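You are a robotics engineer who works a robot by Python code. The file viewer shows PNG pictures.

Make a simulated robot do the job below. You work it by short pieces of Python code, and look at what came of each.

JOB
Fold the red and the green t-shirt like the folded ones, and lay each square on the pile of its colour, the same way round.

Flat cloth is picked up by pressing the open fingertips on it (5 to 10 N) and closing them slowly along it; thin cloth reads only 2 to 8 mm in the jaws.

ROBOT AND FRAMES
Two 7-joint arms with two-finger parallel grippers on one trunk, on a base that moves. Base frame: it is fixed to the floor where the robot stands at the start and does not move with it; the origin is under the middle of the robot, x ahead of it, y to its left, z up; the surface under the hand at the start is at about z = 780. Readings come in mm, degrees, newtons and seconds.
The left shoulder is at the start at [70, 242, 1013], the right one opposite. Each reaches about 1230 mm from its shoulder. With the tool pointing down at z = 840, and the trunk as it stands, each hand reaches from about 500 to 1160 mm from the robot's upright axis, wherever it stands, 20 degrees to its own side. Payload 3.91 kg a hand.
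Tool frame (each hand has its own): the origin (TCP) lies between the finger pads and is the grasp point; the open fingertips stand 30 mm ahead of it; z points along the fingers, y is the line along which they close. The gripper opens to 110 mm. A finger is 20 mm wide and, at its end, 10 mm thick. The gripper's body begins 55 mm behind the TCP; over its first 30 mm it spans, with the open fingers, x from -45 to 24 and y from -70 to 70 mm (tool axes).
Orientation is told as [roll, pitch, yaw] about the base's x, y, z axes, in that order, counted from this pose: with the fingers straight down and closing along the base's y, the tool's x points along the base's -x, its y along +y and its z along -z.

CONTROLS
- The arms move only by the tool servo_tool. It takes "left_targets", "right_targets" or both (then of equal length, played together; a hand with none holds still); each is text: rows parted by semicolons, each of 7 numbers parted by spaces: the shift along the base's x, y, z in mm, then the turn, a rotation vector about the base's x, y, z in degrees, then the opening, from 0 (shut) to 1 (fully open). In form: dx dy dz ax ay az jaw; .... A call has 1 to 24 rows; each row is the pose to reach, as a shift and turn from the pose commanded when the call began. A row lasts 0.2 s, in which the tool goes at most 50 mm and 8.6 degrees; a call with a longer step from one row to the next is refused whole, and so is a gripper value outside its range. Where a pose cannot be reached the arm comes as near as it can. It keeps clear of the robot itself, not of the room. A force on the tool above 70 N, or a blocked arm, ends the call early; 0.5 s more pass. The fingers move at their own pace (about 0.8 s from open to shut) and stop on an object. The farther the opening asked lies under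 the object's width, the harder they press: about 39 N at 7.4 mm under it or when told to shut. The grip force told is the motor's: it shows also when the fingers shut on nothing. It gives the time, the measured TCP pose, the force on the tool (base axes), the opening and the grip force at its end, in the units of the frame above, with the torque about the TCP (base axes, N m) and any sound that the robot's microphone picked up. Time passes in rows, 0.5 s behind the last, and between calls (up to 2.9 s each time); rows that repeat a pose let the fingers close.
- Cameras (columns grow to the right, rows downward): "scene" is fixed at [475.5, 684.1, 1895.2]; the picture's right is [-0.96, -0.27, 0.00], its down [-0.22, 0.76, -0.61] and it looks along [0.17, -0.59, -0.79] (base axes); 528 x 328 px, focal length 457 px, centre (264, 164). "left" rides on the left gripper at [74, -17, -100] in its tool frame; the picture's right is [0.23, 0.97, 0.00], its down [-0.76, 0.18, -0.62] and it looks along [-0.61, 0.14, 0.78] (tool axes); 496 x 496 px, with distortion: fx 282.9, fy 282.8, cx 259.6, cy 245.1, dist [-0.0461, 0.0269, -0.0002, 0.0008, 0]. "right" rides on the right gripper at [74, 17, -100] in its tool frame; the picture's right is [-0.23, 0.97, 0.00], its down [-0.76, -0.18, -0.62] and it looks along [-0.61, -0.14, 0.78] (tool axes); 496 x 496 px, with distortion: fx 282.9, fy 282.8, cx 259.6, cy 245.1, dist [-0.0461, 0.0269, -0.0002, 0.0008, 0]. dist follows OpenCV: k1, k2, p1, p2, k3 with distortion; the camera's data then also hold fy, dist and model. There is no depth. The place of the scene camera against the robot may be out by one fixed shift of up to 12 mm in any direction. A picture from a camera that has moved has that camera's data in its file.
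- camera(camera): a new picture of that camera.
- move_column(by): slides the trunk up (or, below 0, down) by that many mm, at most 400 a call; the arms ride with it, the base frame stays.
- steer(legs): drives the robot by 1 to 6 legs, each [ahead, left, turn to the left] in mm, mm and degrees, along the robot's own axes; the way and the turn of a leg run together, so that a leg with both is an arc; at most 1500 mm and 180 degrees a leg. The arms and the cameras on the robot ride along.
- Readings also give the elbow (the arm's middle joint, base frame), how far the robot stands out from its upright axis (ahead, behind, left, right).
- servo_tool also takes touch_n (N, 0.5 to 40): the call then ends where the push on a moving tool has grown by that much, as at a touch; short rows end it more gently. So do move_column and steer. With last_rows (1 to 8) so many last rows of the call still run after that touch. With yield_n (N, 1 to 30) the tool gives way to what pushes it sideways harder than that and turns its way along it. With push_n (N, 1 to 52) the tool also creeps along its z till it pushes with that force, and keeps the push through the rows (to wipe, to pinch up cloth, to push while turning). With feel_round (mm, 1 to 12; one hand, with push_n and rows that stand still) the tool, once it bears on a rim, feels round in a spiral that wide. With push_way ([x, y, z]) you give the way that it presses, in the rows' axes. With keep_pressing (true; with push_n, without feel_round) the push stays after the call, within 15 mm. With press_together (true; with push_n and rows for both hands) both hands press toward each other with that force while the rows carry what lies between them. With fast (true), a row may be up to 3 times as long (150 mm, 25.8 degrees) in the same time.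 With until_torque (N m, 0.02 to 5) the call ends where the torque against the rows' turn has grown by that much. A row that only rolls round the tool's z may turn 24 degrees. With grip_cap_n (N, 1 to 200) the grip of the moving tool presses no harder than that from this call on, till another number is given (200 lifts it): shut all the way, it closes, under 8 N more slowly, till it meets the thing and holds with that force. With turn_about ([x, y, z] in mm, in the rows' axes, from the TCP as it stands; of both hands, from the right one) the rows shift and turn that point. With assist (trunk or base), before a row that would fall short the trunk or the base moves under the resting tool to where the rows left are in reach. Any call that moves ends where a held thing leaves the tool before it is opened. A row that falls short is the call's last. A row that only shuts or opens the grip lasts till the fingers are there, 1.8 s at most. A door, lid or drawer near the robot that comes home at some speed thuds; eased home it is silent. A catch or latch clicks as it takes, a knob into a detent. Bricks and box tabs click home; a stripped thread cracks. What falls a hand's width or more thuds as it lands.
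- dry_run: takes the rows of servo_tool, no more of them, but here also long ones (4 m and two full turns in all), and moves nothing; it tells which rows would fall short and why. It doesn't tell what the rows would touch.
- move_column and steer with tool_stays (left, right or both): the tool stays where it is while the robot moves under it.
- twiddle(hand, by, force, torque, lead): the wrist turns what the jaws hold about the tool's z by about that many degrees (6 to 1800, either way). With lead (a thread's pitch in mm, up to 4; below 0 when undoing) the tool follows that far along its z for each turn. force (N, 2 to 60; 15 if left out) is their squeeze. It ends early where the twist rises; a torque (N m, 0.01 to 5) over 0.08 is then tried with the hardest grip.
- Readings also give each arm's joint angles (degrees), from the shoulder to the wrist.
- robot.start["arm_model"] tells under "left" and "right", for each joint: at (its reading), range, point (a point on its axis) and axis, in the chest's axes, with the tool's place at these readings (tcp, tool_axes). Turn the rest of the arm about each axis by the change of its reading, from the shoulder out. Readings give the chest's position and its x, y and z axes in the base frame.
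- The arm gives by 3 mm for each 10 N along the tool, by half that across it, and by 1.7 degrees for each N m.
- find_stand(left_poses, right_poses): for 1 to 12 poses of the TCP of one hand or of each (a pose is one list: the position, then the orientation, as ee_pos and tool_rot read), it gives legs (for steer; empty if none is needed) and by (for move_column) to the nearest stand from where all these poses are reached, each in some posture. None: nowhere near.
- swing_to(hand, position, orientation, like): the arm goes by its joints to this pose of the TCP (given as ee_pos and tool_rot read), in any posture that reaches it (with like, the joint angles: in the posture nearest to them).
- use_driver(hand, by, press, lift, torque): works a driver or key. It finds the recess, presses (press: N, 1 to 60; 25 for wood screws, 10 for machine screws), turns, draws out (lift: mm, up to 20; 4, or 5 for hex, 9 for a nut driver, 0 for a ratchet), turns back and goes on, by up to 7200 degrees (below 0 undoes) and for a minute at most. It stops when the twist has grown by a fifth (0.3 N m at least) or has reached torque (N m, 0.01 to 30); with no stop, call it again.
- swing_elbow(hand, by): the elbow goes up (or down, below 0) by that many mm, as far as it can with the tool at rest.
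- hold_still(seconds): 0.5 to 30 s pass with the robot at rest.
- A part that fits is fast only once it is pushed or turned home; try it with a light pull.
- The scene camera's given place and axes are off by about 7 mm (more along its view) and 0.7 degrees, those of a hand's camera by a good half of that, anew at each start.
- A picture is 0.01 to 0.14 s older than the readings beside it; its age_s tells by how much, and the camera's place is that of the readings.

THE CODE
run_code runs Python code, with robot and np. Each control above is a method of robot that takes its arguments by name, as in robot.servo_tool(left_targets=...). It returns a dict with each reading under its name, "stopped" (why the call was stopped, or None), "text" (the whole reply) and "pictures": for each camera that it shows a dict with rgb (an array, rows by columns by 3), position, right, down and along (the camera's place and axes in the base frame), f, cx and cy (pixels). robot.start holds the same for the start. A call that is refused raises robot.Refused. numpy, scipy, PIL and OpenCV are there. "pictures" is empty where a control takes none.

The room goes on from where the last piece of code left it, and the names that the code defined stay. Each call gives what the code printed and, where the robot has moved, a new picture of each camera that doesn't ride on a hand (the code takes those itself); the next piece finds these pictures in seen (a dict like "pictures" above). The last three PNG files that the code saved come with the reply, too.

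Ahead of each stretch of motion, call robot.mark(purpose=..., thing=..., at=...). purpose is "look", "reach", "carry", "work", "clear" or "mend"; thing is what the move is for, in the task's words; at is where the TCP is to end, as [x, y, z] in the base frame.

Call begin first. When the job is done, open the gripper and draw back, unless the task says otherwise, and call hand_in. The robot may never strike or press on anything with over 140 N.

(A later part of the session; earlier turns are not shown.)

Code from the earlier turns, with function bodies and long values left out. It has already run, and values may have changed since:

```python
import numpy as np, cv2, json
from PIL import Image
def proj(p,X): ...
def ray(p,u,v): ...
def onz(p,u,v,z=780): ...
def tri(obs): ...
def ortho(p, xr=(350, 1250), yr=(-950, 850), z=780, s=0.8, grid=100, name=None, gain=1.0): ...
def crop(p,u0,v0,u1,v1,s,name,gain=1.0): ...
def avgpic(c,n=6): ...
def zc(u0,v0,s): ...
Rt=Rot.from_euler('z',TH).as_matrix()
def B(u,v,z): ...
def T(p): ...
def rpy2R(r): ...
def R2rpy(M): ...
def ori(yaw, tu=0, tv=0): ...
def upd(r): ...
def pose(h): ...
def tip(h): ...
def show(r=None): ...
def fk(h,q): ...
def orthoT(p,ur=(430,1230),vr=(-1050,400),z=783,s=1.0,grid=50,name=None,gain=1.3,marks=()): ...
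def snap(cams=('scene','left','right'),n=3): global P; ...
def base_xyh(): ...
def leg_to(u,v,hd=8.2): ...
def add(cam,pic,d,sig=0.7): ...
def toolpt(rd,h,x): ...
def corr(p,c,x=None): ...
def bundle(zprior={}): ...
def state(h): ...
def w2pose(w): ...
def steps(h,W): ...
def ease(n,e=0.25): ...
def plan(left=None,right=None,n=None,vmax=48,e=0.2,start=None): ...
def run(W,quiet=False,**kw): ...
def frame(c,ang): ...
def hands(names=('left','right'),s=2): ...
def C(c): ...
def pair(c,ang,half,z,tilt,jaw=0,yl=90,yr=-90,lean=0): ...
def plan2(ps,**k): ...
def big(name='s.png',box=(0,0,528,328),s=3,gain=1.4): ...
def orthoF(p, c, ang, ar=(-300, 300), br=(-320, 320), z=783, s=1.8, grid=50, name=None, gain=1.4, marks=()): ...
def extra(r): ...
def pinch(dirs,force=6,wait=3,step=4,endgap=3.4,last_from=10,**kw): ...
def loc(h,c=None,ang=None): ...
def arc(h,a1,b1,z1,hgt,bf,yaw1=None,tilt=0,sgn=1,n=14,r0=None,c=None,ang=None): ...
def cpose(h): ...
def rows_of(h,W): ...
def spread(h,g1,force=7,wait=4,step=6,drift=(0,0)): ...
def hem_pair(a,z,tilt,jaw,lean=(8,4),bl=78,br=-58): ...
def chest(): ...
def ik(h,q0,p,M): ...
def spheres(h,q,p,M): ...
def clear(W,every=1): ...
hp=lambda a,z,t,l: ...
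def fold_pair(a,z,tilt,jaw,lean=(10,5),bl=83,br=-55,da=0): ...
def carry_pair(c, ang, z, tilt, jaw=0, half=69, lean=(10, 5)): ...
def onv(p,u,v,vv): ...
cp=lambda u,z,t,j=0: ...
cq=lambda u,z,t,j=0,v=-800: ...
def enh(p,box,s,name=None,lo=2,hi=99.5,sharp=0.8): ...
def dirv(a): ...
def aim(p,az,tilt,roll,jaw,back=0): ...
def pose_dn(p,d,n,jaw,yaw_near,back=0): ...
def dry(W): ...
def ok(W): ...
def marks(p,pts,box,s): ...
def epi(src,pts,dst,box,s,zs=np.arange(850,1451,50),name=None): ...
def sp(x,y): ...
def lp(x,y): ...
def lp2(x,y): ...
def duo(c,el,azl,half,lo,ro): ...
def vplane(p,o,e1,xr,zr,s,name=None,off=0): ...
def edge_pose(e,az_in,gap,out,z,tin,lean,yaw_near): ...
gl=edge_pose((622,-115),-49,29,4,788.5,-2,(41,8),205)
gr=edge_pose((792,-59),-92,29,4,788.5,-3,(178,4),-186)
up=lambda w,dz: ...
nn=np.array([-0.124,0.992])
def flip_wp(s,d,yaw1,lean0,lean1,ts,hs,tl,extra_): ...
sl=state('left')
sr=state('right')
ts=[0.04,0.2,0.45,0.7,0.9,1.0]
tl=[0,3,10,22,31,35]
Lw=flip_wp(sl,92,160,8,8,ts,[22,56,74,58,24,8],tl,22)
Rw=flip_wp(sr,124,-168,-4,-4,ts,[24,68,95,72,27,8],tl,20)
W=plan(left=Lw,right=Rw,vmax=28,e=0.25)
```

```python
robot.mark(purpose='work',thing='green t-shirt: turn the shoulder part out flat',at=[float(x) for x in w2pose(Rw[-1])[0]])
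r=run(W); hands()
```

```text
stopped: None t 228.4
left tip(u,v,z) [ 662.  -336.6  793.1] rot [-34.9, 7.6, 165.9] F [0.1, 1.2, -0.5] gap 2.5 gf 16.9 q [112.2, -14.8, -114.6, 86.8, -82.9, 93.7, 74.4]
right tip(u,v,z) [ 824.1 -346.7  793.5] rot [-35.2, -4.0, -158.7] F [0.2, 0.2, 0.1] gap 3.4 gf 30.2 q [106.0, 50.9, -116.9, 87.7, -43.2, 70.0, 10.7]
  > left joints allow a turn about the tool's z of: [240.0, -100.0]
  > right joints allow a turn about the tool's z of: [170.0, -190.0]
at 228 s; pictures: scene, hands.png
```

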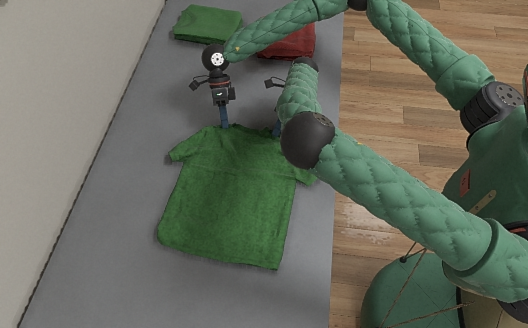

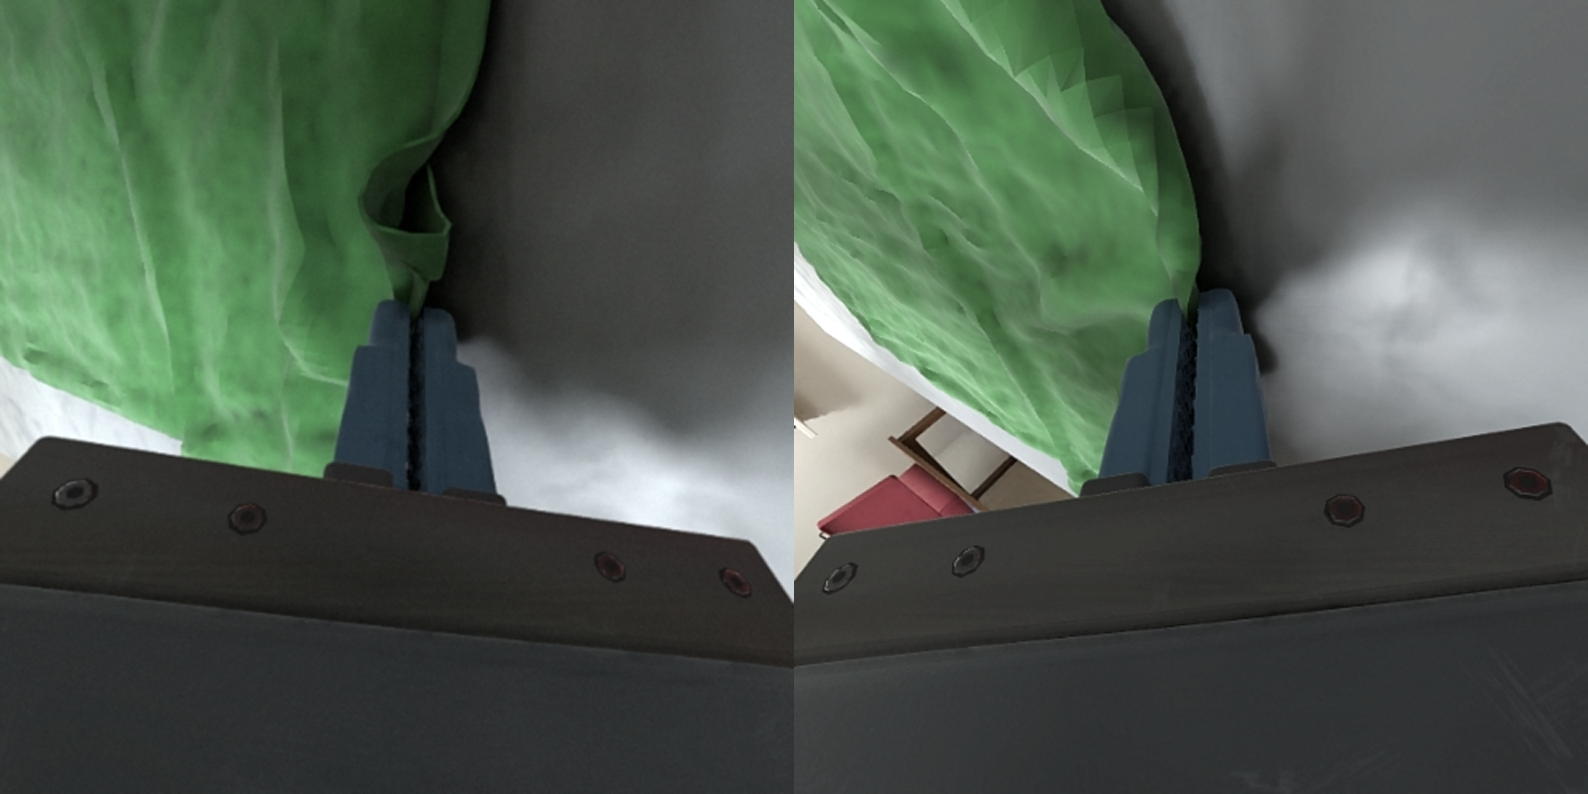

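```python
snap(n=8); S=C('scene')
a=orthoT(S,ur=(460,1080),vr=(-440,180),z=784,s=1.6,gain=1.6); b=enh(S,(145,110,325,280),5.5)
Image.fromarray(np.hstack([a[:935],b[:935]])).save('a.png')
```

```text
at 228 s; pictures: a.png
```

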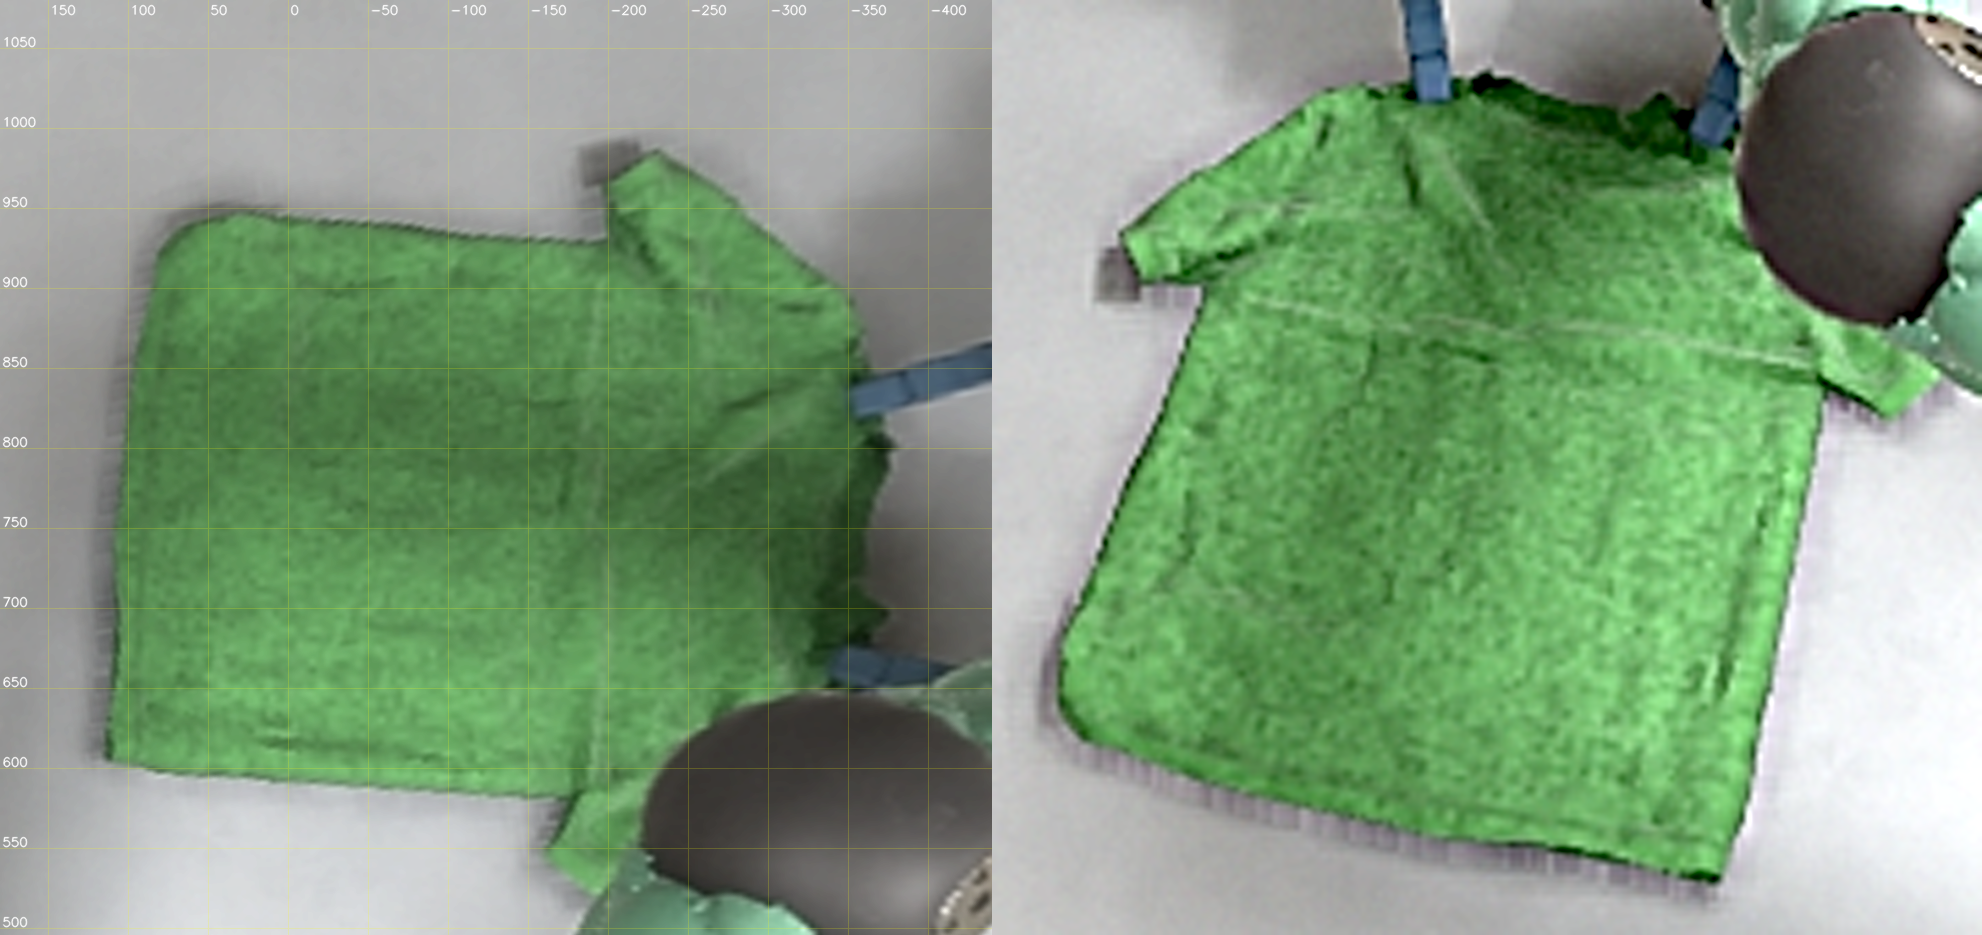

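```python
CEN=(762,-100); ANG=85.7; f=frame(CEN,ANG); A=dirv(ANG); Bv=dirv(ANG+90)
sl=state('left'); sr=state('right')
def back(s,d,jaw,dz=0):
    M=Rt.T@ori(*s[3:6]); p=s[:3]-d*M[:,2]; return [p[0],p[1],p[2]+dz,*s[3:6],jaw]
Lw=[back(sl,0,16,4),back(sl,28,22,6),[680,-290,890,172,14,18,28],[830,-20,910,235,8,-2,30],[925,85,870,264,4,-12,30]]
Rw=[back(sr,0,16,4),back(sr,28,22,6),[850,-350,885,-155,-4,22,28],[935,-250,905,-85,4,8,34],[965,-205,885,-52,4,4,36]]
Wa=plan(left=Lw[:1],right=Rw[:1],n=2,e=0.01)
Wb=plan(left=Lw[1:],right=Rw[1:],start={'left':np.array(Lw[0]),'right':np.array(Rw[0])},e=0.15)
W={h:np.vstack([Wa[h],Wb[h]]) for h in Wa}; print(len(W['left']),clear(W,3))
if ok(W):
    robot.mark(purpose='reach',thing='green t-shirt, far hem corner and far cuff',at=[float(x) for x in w2pose(Rw[-1])[0]])
    r=run(W); hands()
```

```text
25 [(65, 13, 7), (64, 13, 7), (53, 45, 25), (84, 42, 24), (88, 42, 26), (117, 40, 26), (112, 41, 45), (142, 40, 45), (168, 44, 45)]
every row is in reach
stopped: None t 235.7
left tip(u,v,z) [924.4  83.2 869.9] rot [5.1, -11.2, -88.1] F [-0.2, 0.0, -0.6] gap 29.8 gf 0.0 q [107.7, 33.2, -109.3, 81.6, -68.6, 71.8, 127.6]
right tip(u,v,z) [ 965.9 -207.9  884.3] rot [5.5, 0.6, -43.6] F [0.2, 0.2, 0.1] gap 36.6 gf 0.0 q [107.9, 28.6, -109.6, 73.6, -72.1, 78.4, -86.4]
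  > left joints allow a turn about the tool's z of: [300.0, -60.0]
  > right joints allow a turn about the tool's z of: [270.0, -80.0]
at 236 s; pictures: scene, hands.png
```

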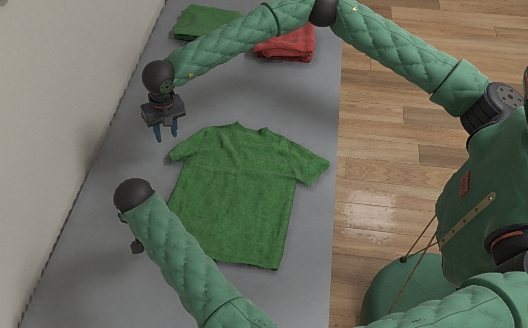

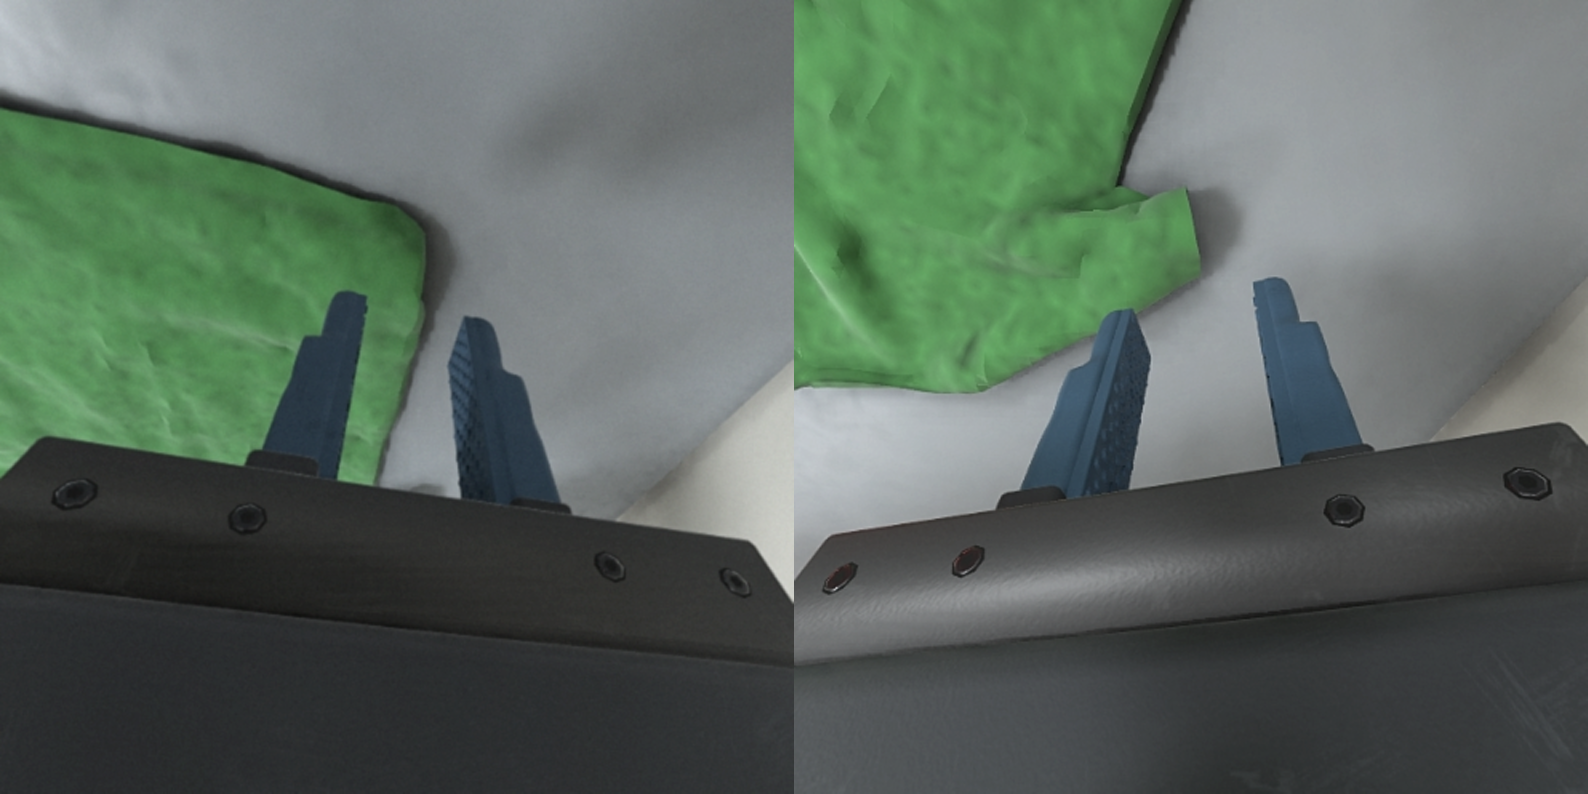

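```python
Sprev=S
snap(n=8); S=C('scene'); Rc_=C('right'); Lc=C('left')
a=orthoF(S,CEN,ANG,(-330,270),(-300,300),784,1.5,50,None) if False else orthoT(S,ur=(460,1060),vr=(-420,180),z=784,s=1.55,gain=1.6)
b=orthoT(Lc,ur=(860,1000),vr=(-20,140),z=790,s=3.3,gain=1.6,grid=20); c=orthoT(Rc_,ur=(880,1020),vr=(-300,-140),z=795,s=3.3,gain=1.4,grid=20)
bc=np.vstack([b,c]); Image.fromarray(np.hstack([a[:len(bc)],bc])).save('a.png')
Image.fromarray(np.hstack([enh(Lc,(190,95,300,205),7),enh(Rc_,(160,90,270,200),7)])).save('b.png')
enh(S,(155,112,275,192),10,'c.png');
```

```text
at 236 s; pictures: a.png, b.png, c.png
```

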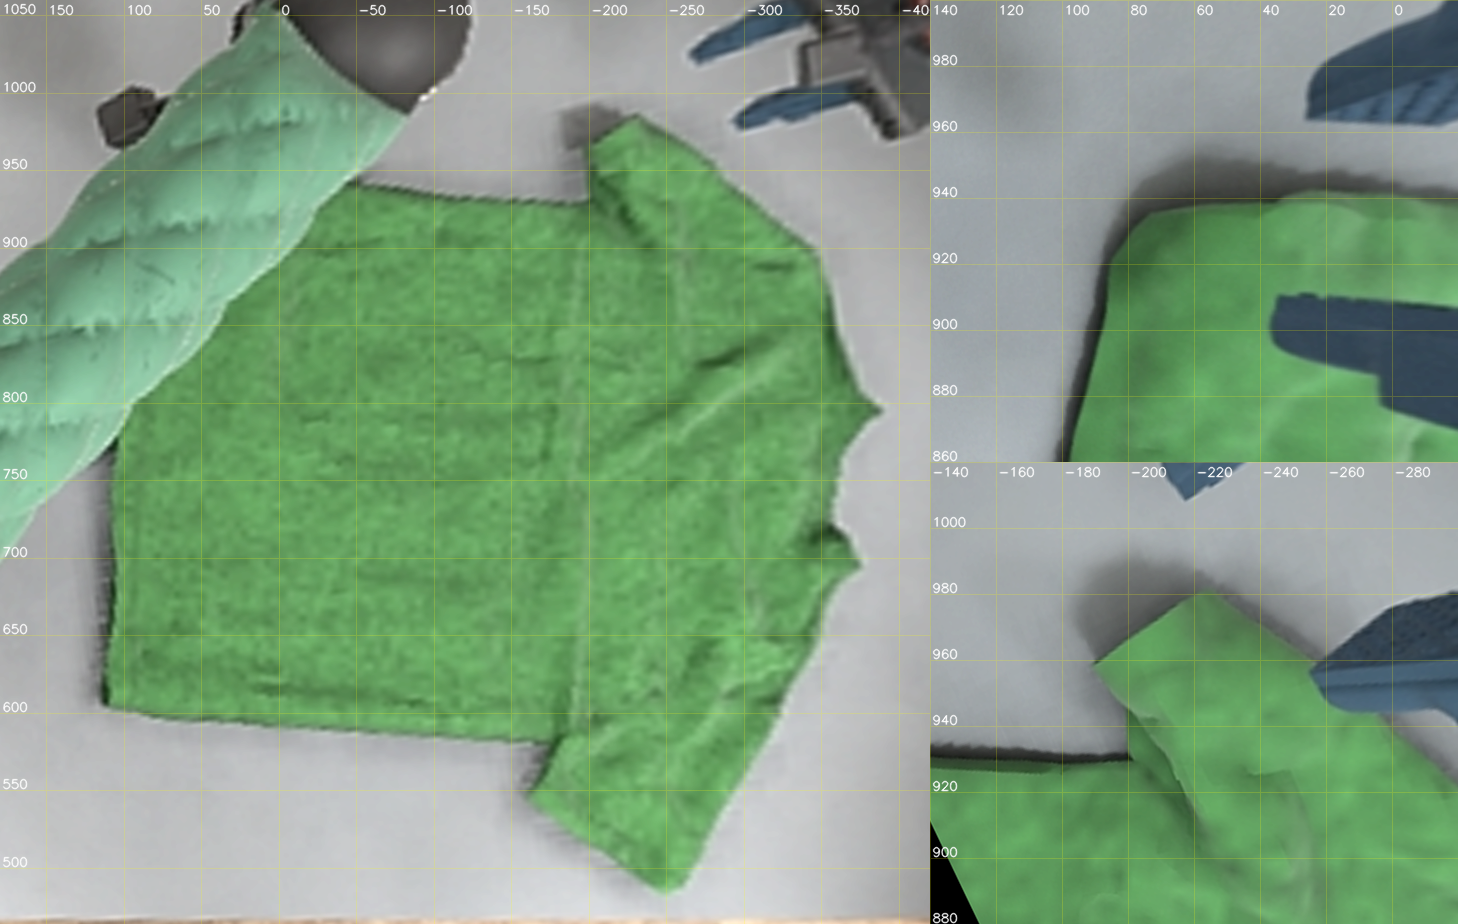

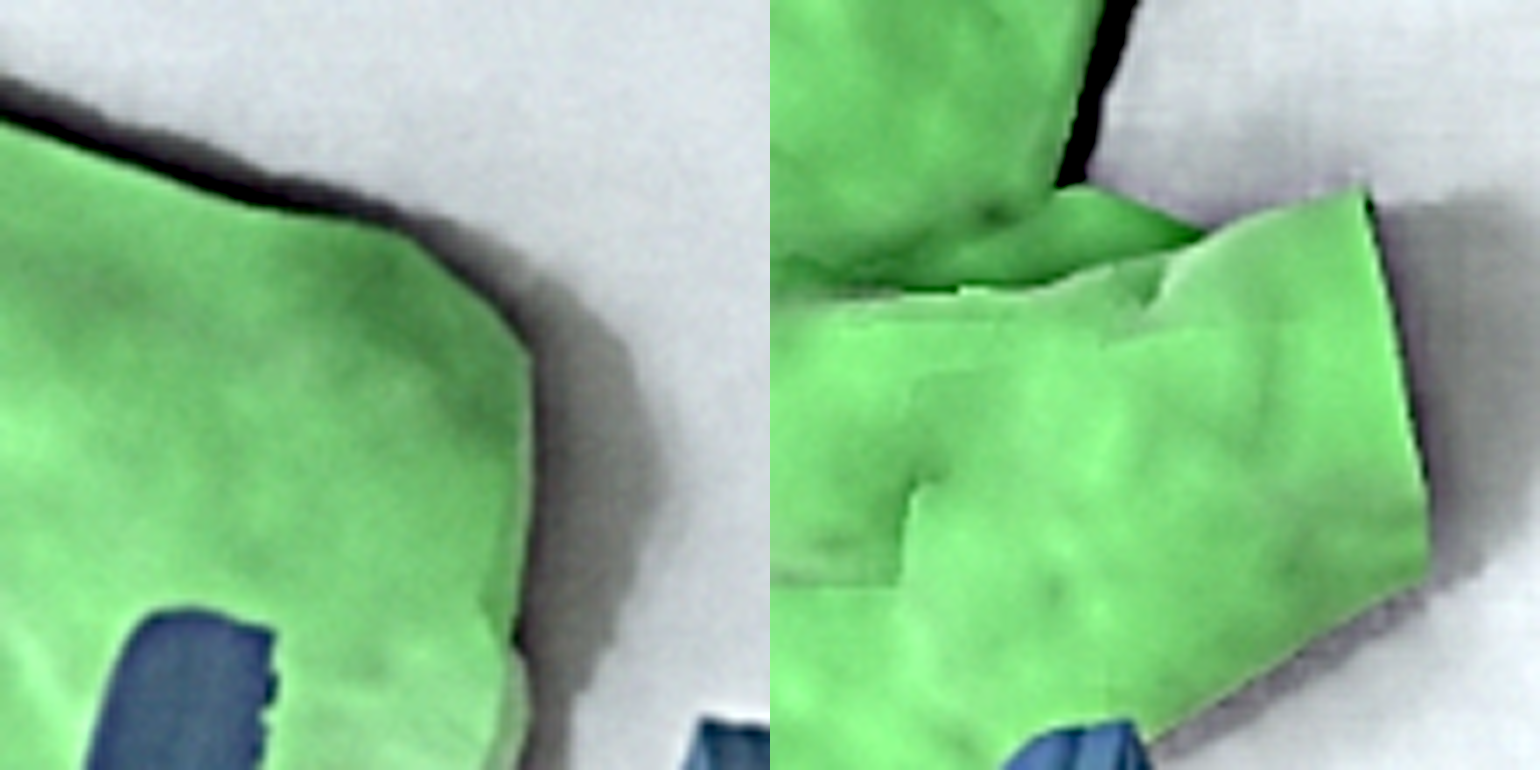

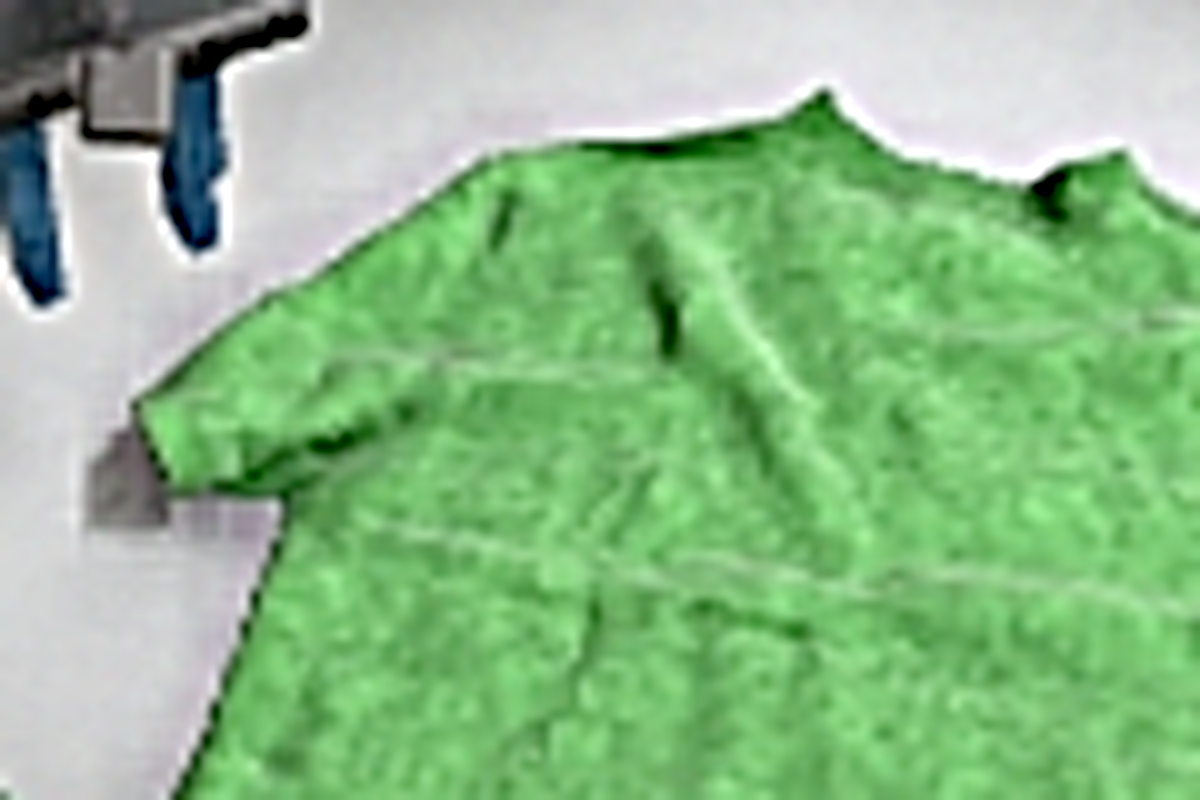

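```python
def loc2(X): d=np.array(X[:2])-CEN; return np.round([d@A,d@Bv,*X[2:]],1)
rp=lambda x,y:(160+(x-770)/7-.43,90+y/7-.43); spc=lambda x,y:(155+x/10-.45,112+y/10-.45)
for nme,a_,b_ in [('cuff fold',rp(1365,187),spc(178,488)),('cuff top',rp(1430,565),spc(135,403)),('armpit',rp(1057,187),spc(285,505)),('shoulder',((985-794)/1.6,391/1.6),spc(487,158))]:
    X,e=tri([(Rc_,*a_),(S,*b_)]); print(nme,T(X).round(1),loc2(T(X)),np.round(e,1))
lq=lambda x,y:(190+x/7-.43,95+y/7-.43)
for nme,a_,b_ in [('hem c1',lq(405,238),(145+(1075-992)/5.5,110+738/5.5)),('hem c2',lq(530,360),(145+(1058-992)/5.5,110+700/5.5))]:
    X,e=tri([(Lc,*a_),(Sprev,*b_)]); print(nme,T(X).round(1),loc2(T(X)),np.round(e,1))
for q in [(604,112),(582,-170),(548,-160),(485,-252),(610,-325),(696,-376),(796,-388),(930,-198),(936,-100),(940,0),(750,106)]: print(q,loc2(q))
print(T(Rc_['position']),T(Lc['position']))
```

```text
cuff fold [ 957.5 -187.9  800.9] [ -73.  -201.5  800.9] [0. 0.]
cuff top [ 981.8 -224.1  793.1] [-107.3 -228.5  793.1] [0. 0.]
armpit [ 931.  -205.2  775.5] [ -92.3 -176.4  775.5] [1.5 1.5]
shoulder [ 896.  -338.4  791.7] [-227.7 -151.5  791.7] [0. 0.]
hem c1 [920.9  86.8 794.5] [ 198.2 -144.4  794.5] [0.4 0.4]
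hem c2 [938.5  62.6 778.3] [ 175.4 -163.8  778.3] [3. 3.]
(604, 112) [199.6 173.5]
(582, -170) [-83.3 174.2]
(548, -160) [-75.9 208.9]
(485, -252) [-172.3  264.8]
(610, -325) [-235.8  134.7]
(696, -376) [-280.2   45.1]
(796, -388) [-284.6  -55.5]
(930, -198) [ -85.1 -174.9]
(936, -100) [  13.  -173.5]
(940, 0) [ 113.1 -170. ]
(750, 106) [204.5  27.4]
[ 928.79988365 -150.44340183 1011.67022238] [909.4613763  183.79063461 978.07713175]
at 236 s; pictures: none, as the robot has not moved
```

```python
gl=edge_pose((940.5,59),175.7,31,4,786,4,(85.7,-3),264); gr=edge_pose((964,-247.5),143,26,4,786,4,(53,0),-127)
print(np.round(gl,1),np.round(gr,1))
ul=up(gl,34); ur=up(gr,34); ur[3]=-122
W=plan(left=[ul,gl],right=[ur,gr],vmax=25,e=0.25); print(len(W['left']),clear(W,4))
if ok(W):
    robot.mark(purpose='reach',thing='green t-shirt, far hem corner and far sleeve',at=[float(x) for x in w2pose(gr)[0]])
    r=run(W); hands()
```

```text
[929.   59.9 786.  265.7  -4.2  -2.7  31. ] [ 956.8 -242.1  786.  -127.    -3.2    2.4   26. ]
16 [(166, 44, 45), (157, 44, 45), (168, 44, 45), (185, 41, 45)]
every row is in reach
stopped: None t 239.9
left tip(u,v,z) [929.4  59.5 785.7] rot [-3.9, -3.1, -86.1] F [0.0, -0.1, -0.3] gap 29.8 gf 0.0 q [103.5, 25.5, -112.9, 74.4, -68.8, 78.0, 128.9]
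right tip(u,v,z) [ 956.4 -241.7  785.3] rot [-3.6, -0.2, -118.7] F [0.2, -0.1, 0.7] gap 26.4 gf 0.2 q [106.1, 27.4, -118.8, 71.5, -66.0, 75.9, -15.8]
  > left joints allow a turn about the tool's z of: [300.0, -50.0]
  > right joints allow a turn about the tool's z of: [200.0, -150.0]
at 240 s; pictures: scene, hands.png
```

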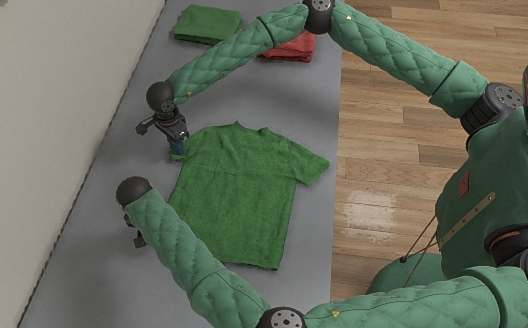

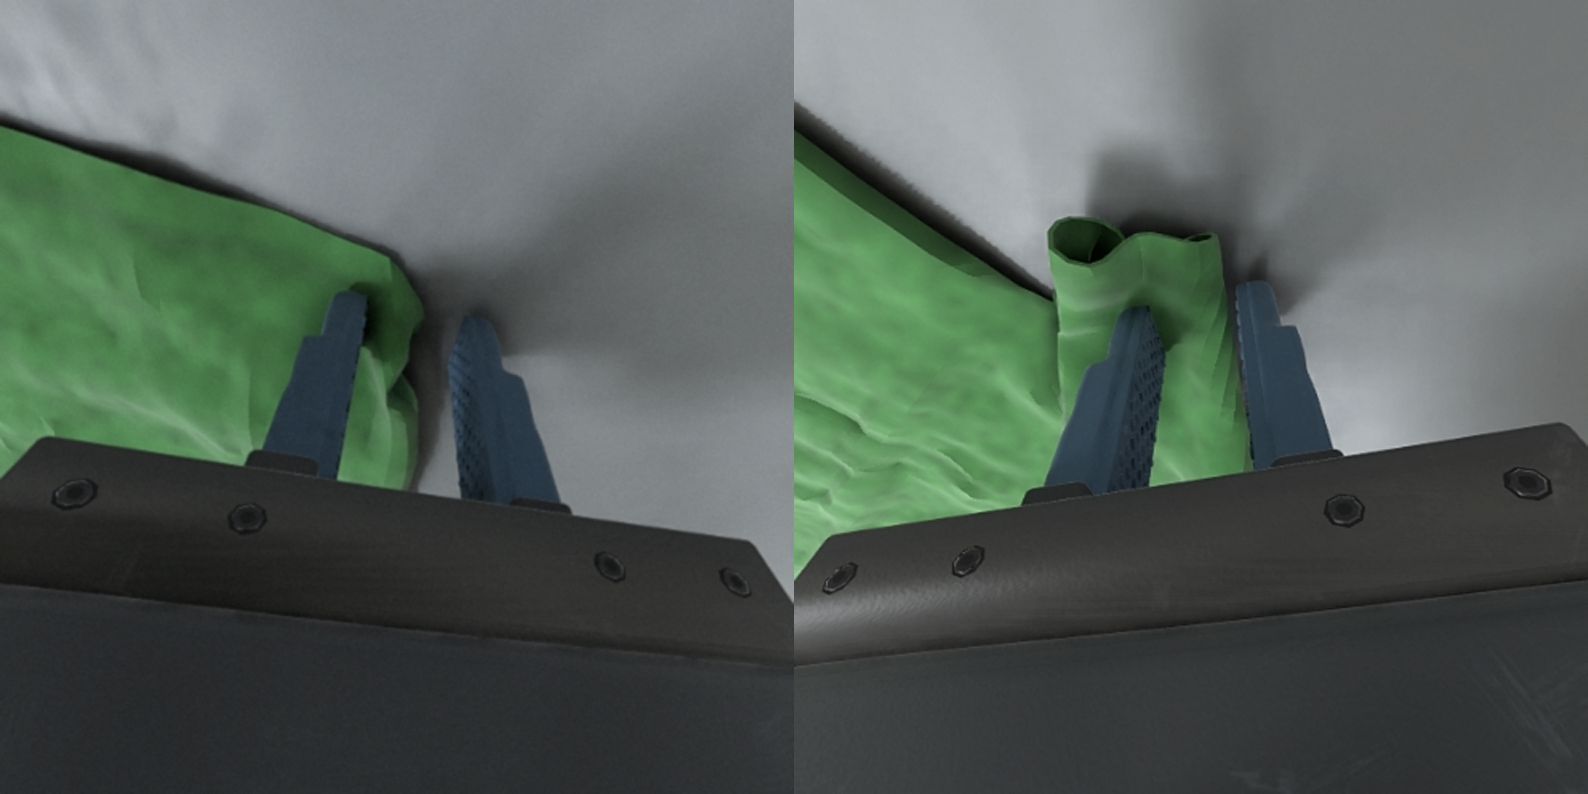

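```python
snap(n=8); Rc2=C('right'); Lc2=C('left')
def gam(p,box,s,top=150,g=0.55):
    im=cv2.resize(p['rgb'][box[1]:box[3],box[0]:box[2]].astype(np.float32),None,fx=s,fy=s,interpolation=cv2.INTER_CUBIC); return (np.clip(im/top,0,1)**g*255).astype(np.uint8)
Image.fromarray(np.hstack([gam(Lc2,(200,130,310,290),5),gam(Rc2,(140,110,300,224),7)[:800].repeat(1,0) if False else np.pad(gam(Rc2,(140,110,300,224),7),((0,2),(0,0),(0,0)))])).save('a.png')
```

```text
at 240 s; pictures: a.png
```

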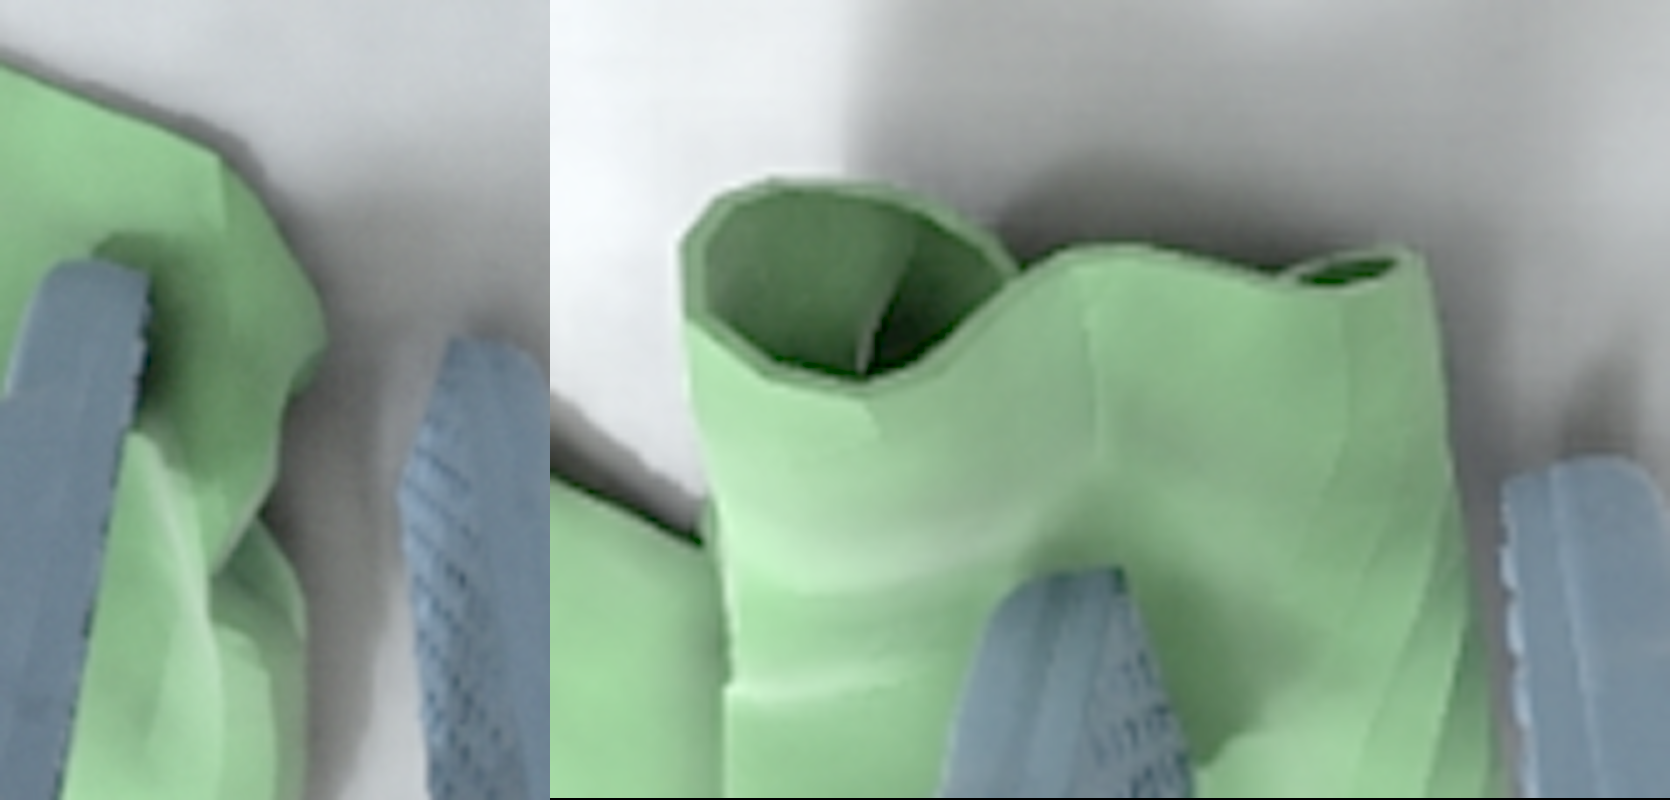

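```python
r=pinch({'left':dirv(175.7)*0.9,'right':dirv(143)*0.85},force=6,wait=4); hands()
print(loc2(state('left')[:3]),loc2(state('right')[:3]))
```

```text
stopped: None t 242.7
left tip(u,v,z) [916.7  59.3 782.1] rot [-4.1, -3.2, -86.1] F [1.9, -0.4, 5.5] gap 3.4 gf 15.0 q [103.6, 26.4, -113.0, 76.6, -69.1, 77.4, 130.1]
right tip(u,v,z) [ 949.8 -236.3  783.7] rot [-3.7, 0.2, -118.7] F [1.3, -0.5, 5.8] gap 4.0 gf 31.2 q [106.1, 27.7, -118.7, 72.7, -66.2, 75.3, -15.0]
[ 170.5 -142.3  782.1] [-121.8 -197.5  783.7]
at 243 s; pictures: scene, hands.png
```

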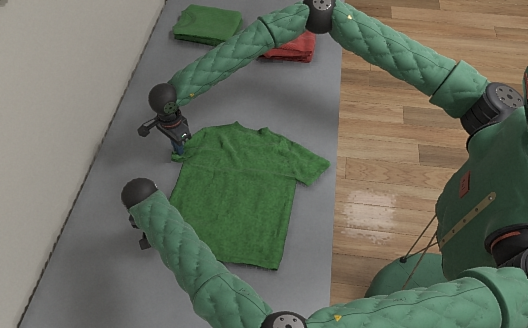

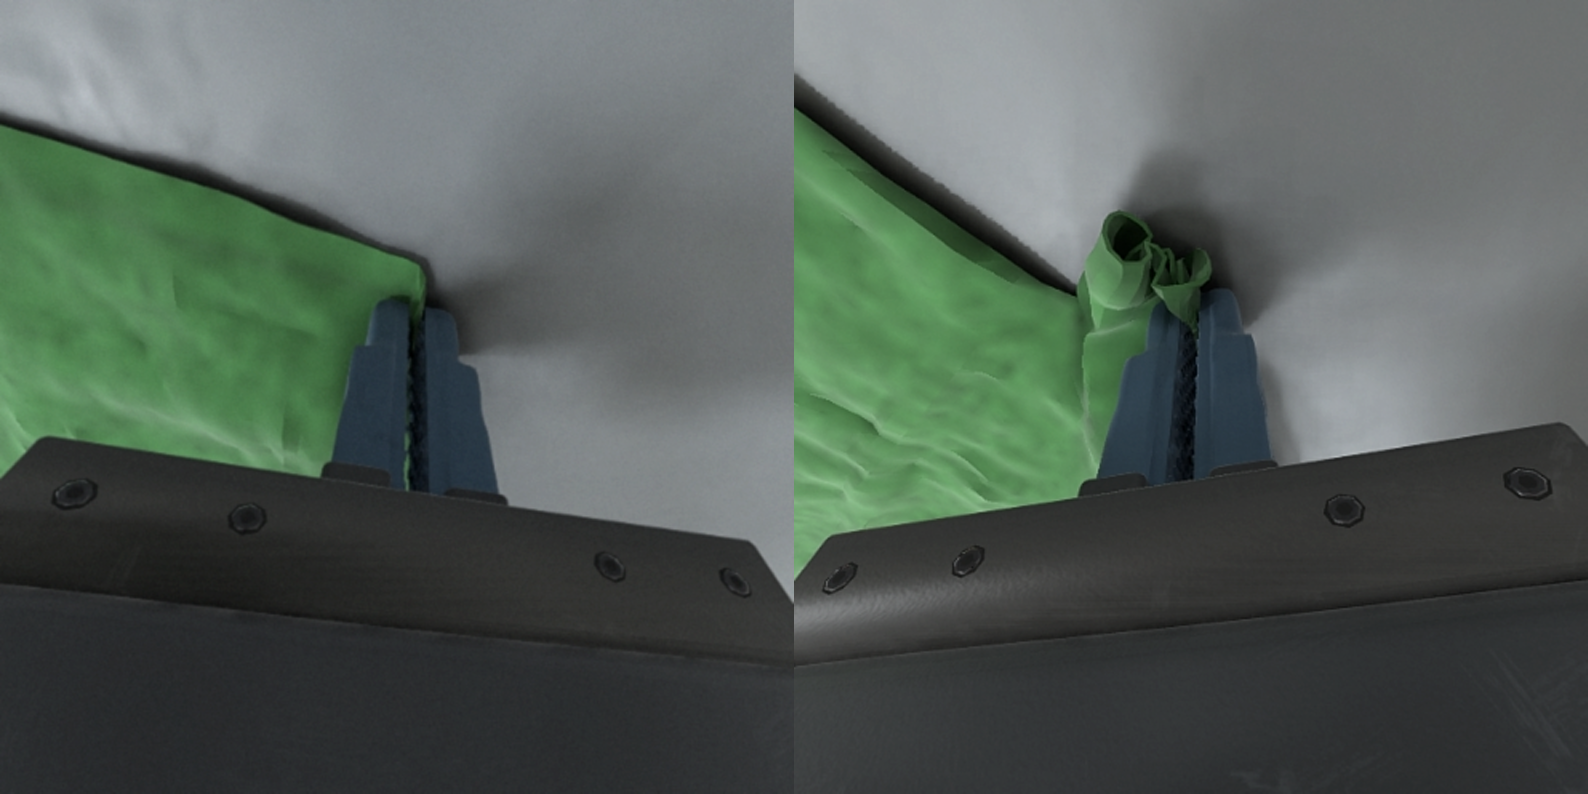

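```python
def wp(a,b,h,yaw,tilt=0,taz=0,jaw=0,t2=(0,0)): return [*f(a,b),782+h,yaw,*(tilt*dirv(taz)+np.array(t2)),jaw]
yl=265.7; tl_=-3*A
Lw=[wp(170.5,b,h,yl,t,-4.3,0,tl_) for b,h,t in [(-140,13,-3),(-126,30,1),(-101,41,8),(-79,34,16),(-63,22,22),(-52,14,25)]]
Rw=[wp(a,b,h,y,t,az) for a,b,h,y,t,az in [(-124,-192,20,-124,-3,-30),(-129,-163,56,-114,2,-22),(-132,-108,86,-98,9,-8),(-132,-56,70,-82,16,8),(-131,-19,40,-68,22,22),(-130,1,19,-61,25,29)]]
W=plan(left=Lw,right=Rw,vmax=24,e=0.25); print(len(W['left']),clear(W,3))
if ok(W):
    robot.mark(purpose='work',thing='green t-shirt: fold the far side in',at=[float(x) for x in w2pose(Rw[-1])[0]])
    r=run(W); hands()
    S=C('scene'); orthoF(S,CEN,ANG,(-320,260),(-290,220),786,1.7,50,'a.png')
```

```text
15 [(183, 41, 45), (168, 44, 45), (152, 44, 45), (155, 44, 45), (181, 44, 45)]
every row is in reach
stopped: None t 246.6
left tip(u,v,z) [826.7  67.  795.8] rot [25.1, -2.9, -86.6] F [-0.1, 0.3, -0.2] gap 3.4 gf 14.7 q [111.8, 38.4, -119.1, 109.0, -102.6, 57.0, 160.7]
right tip(u,v,z) [ 750.1 -229.3  801.6] rot [25.0, -0.1, -52.9] F [0.2, 0.0, 0.1] gap 3.7 gf 30.9 q [114.7, 49.2, -120.7, 119.4, -100.1, 53.1, -45.4]
  > left joints allow a turn about the tool's z of: [330.0, -10.0]
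  > right joints allow a turn about the tool's z of: [220.0, -120.0]
at 247 s; pictures: scene, hands.png, a.png
```

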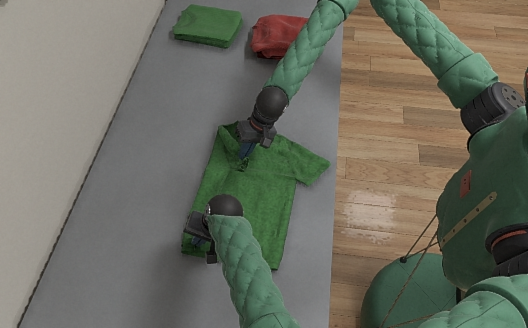

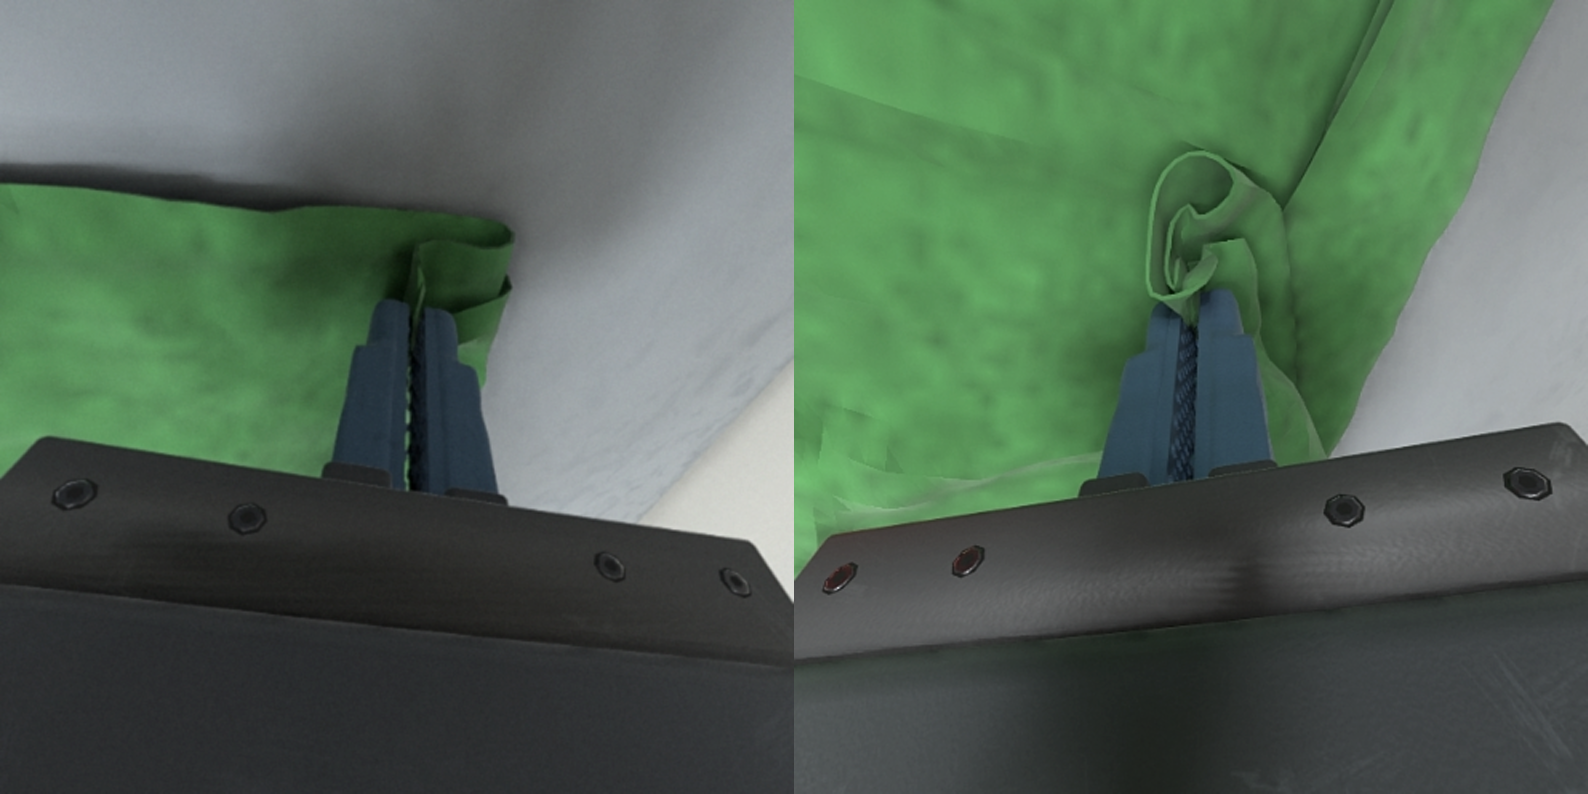

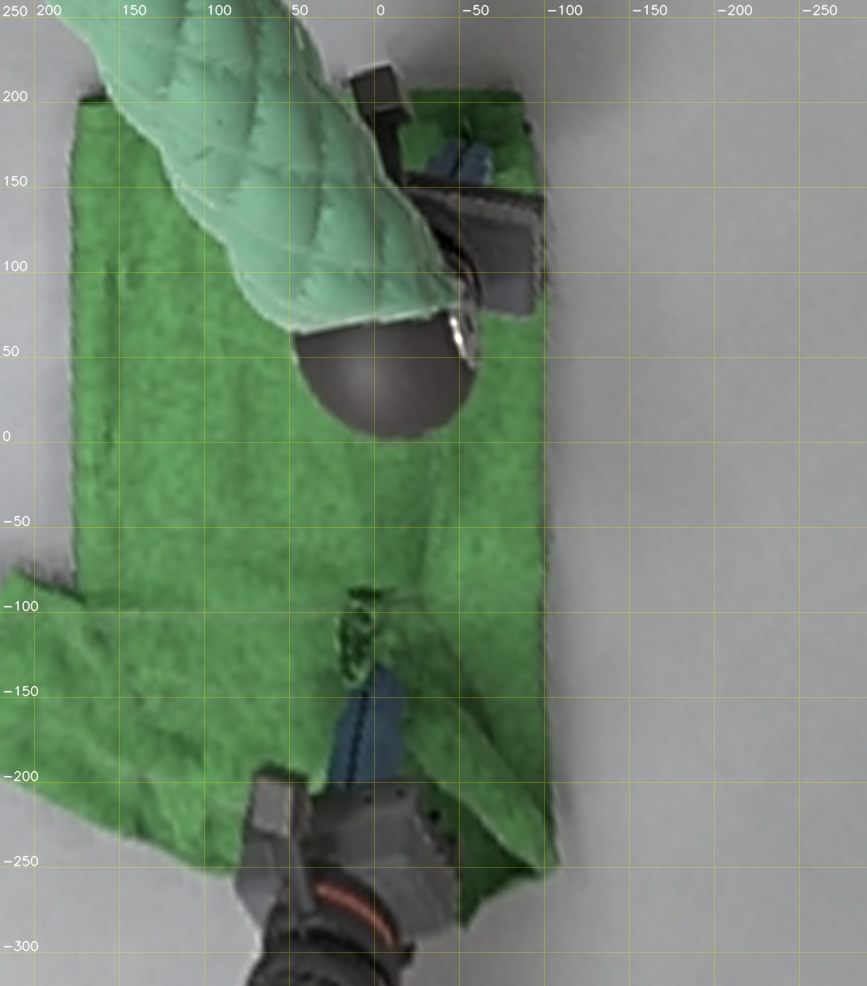

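```python
snap(n=8); Rc3=C('right'); Lc3=C('left')
Image.fromarray(np.hstack([gam(Lc3,(225,110,345,250),7,110),gam(Rc3,(205,80,325,220),7,170,0.8)])).save('a.png')
a=orthoF(Lc3,CEN,ANG,(120,230),(-120,0),792,7,10,None); Image.fromarray(np.clip(a*1.4,0,255).astype(np.uint8)).save('b.png')
```

```text
at 247 s; pictures: a.png, b.png
```

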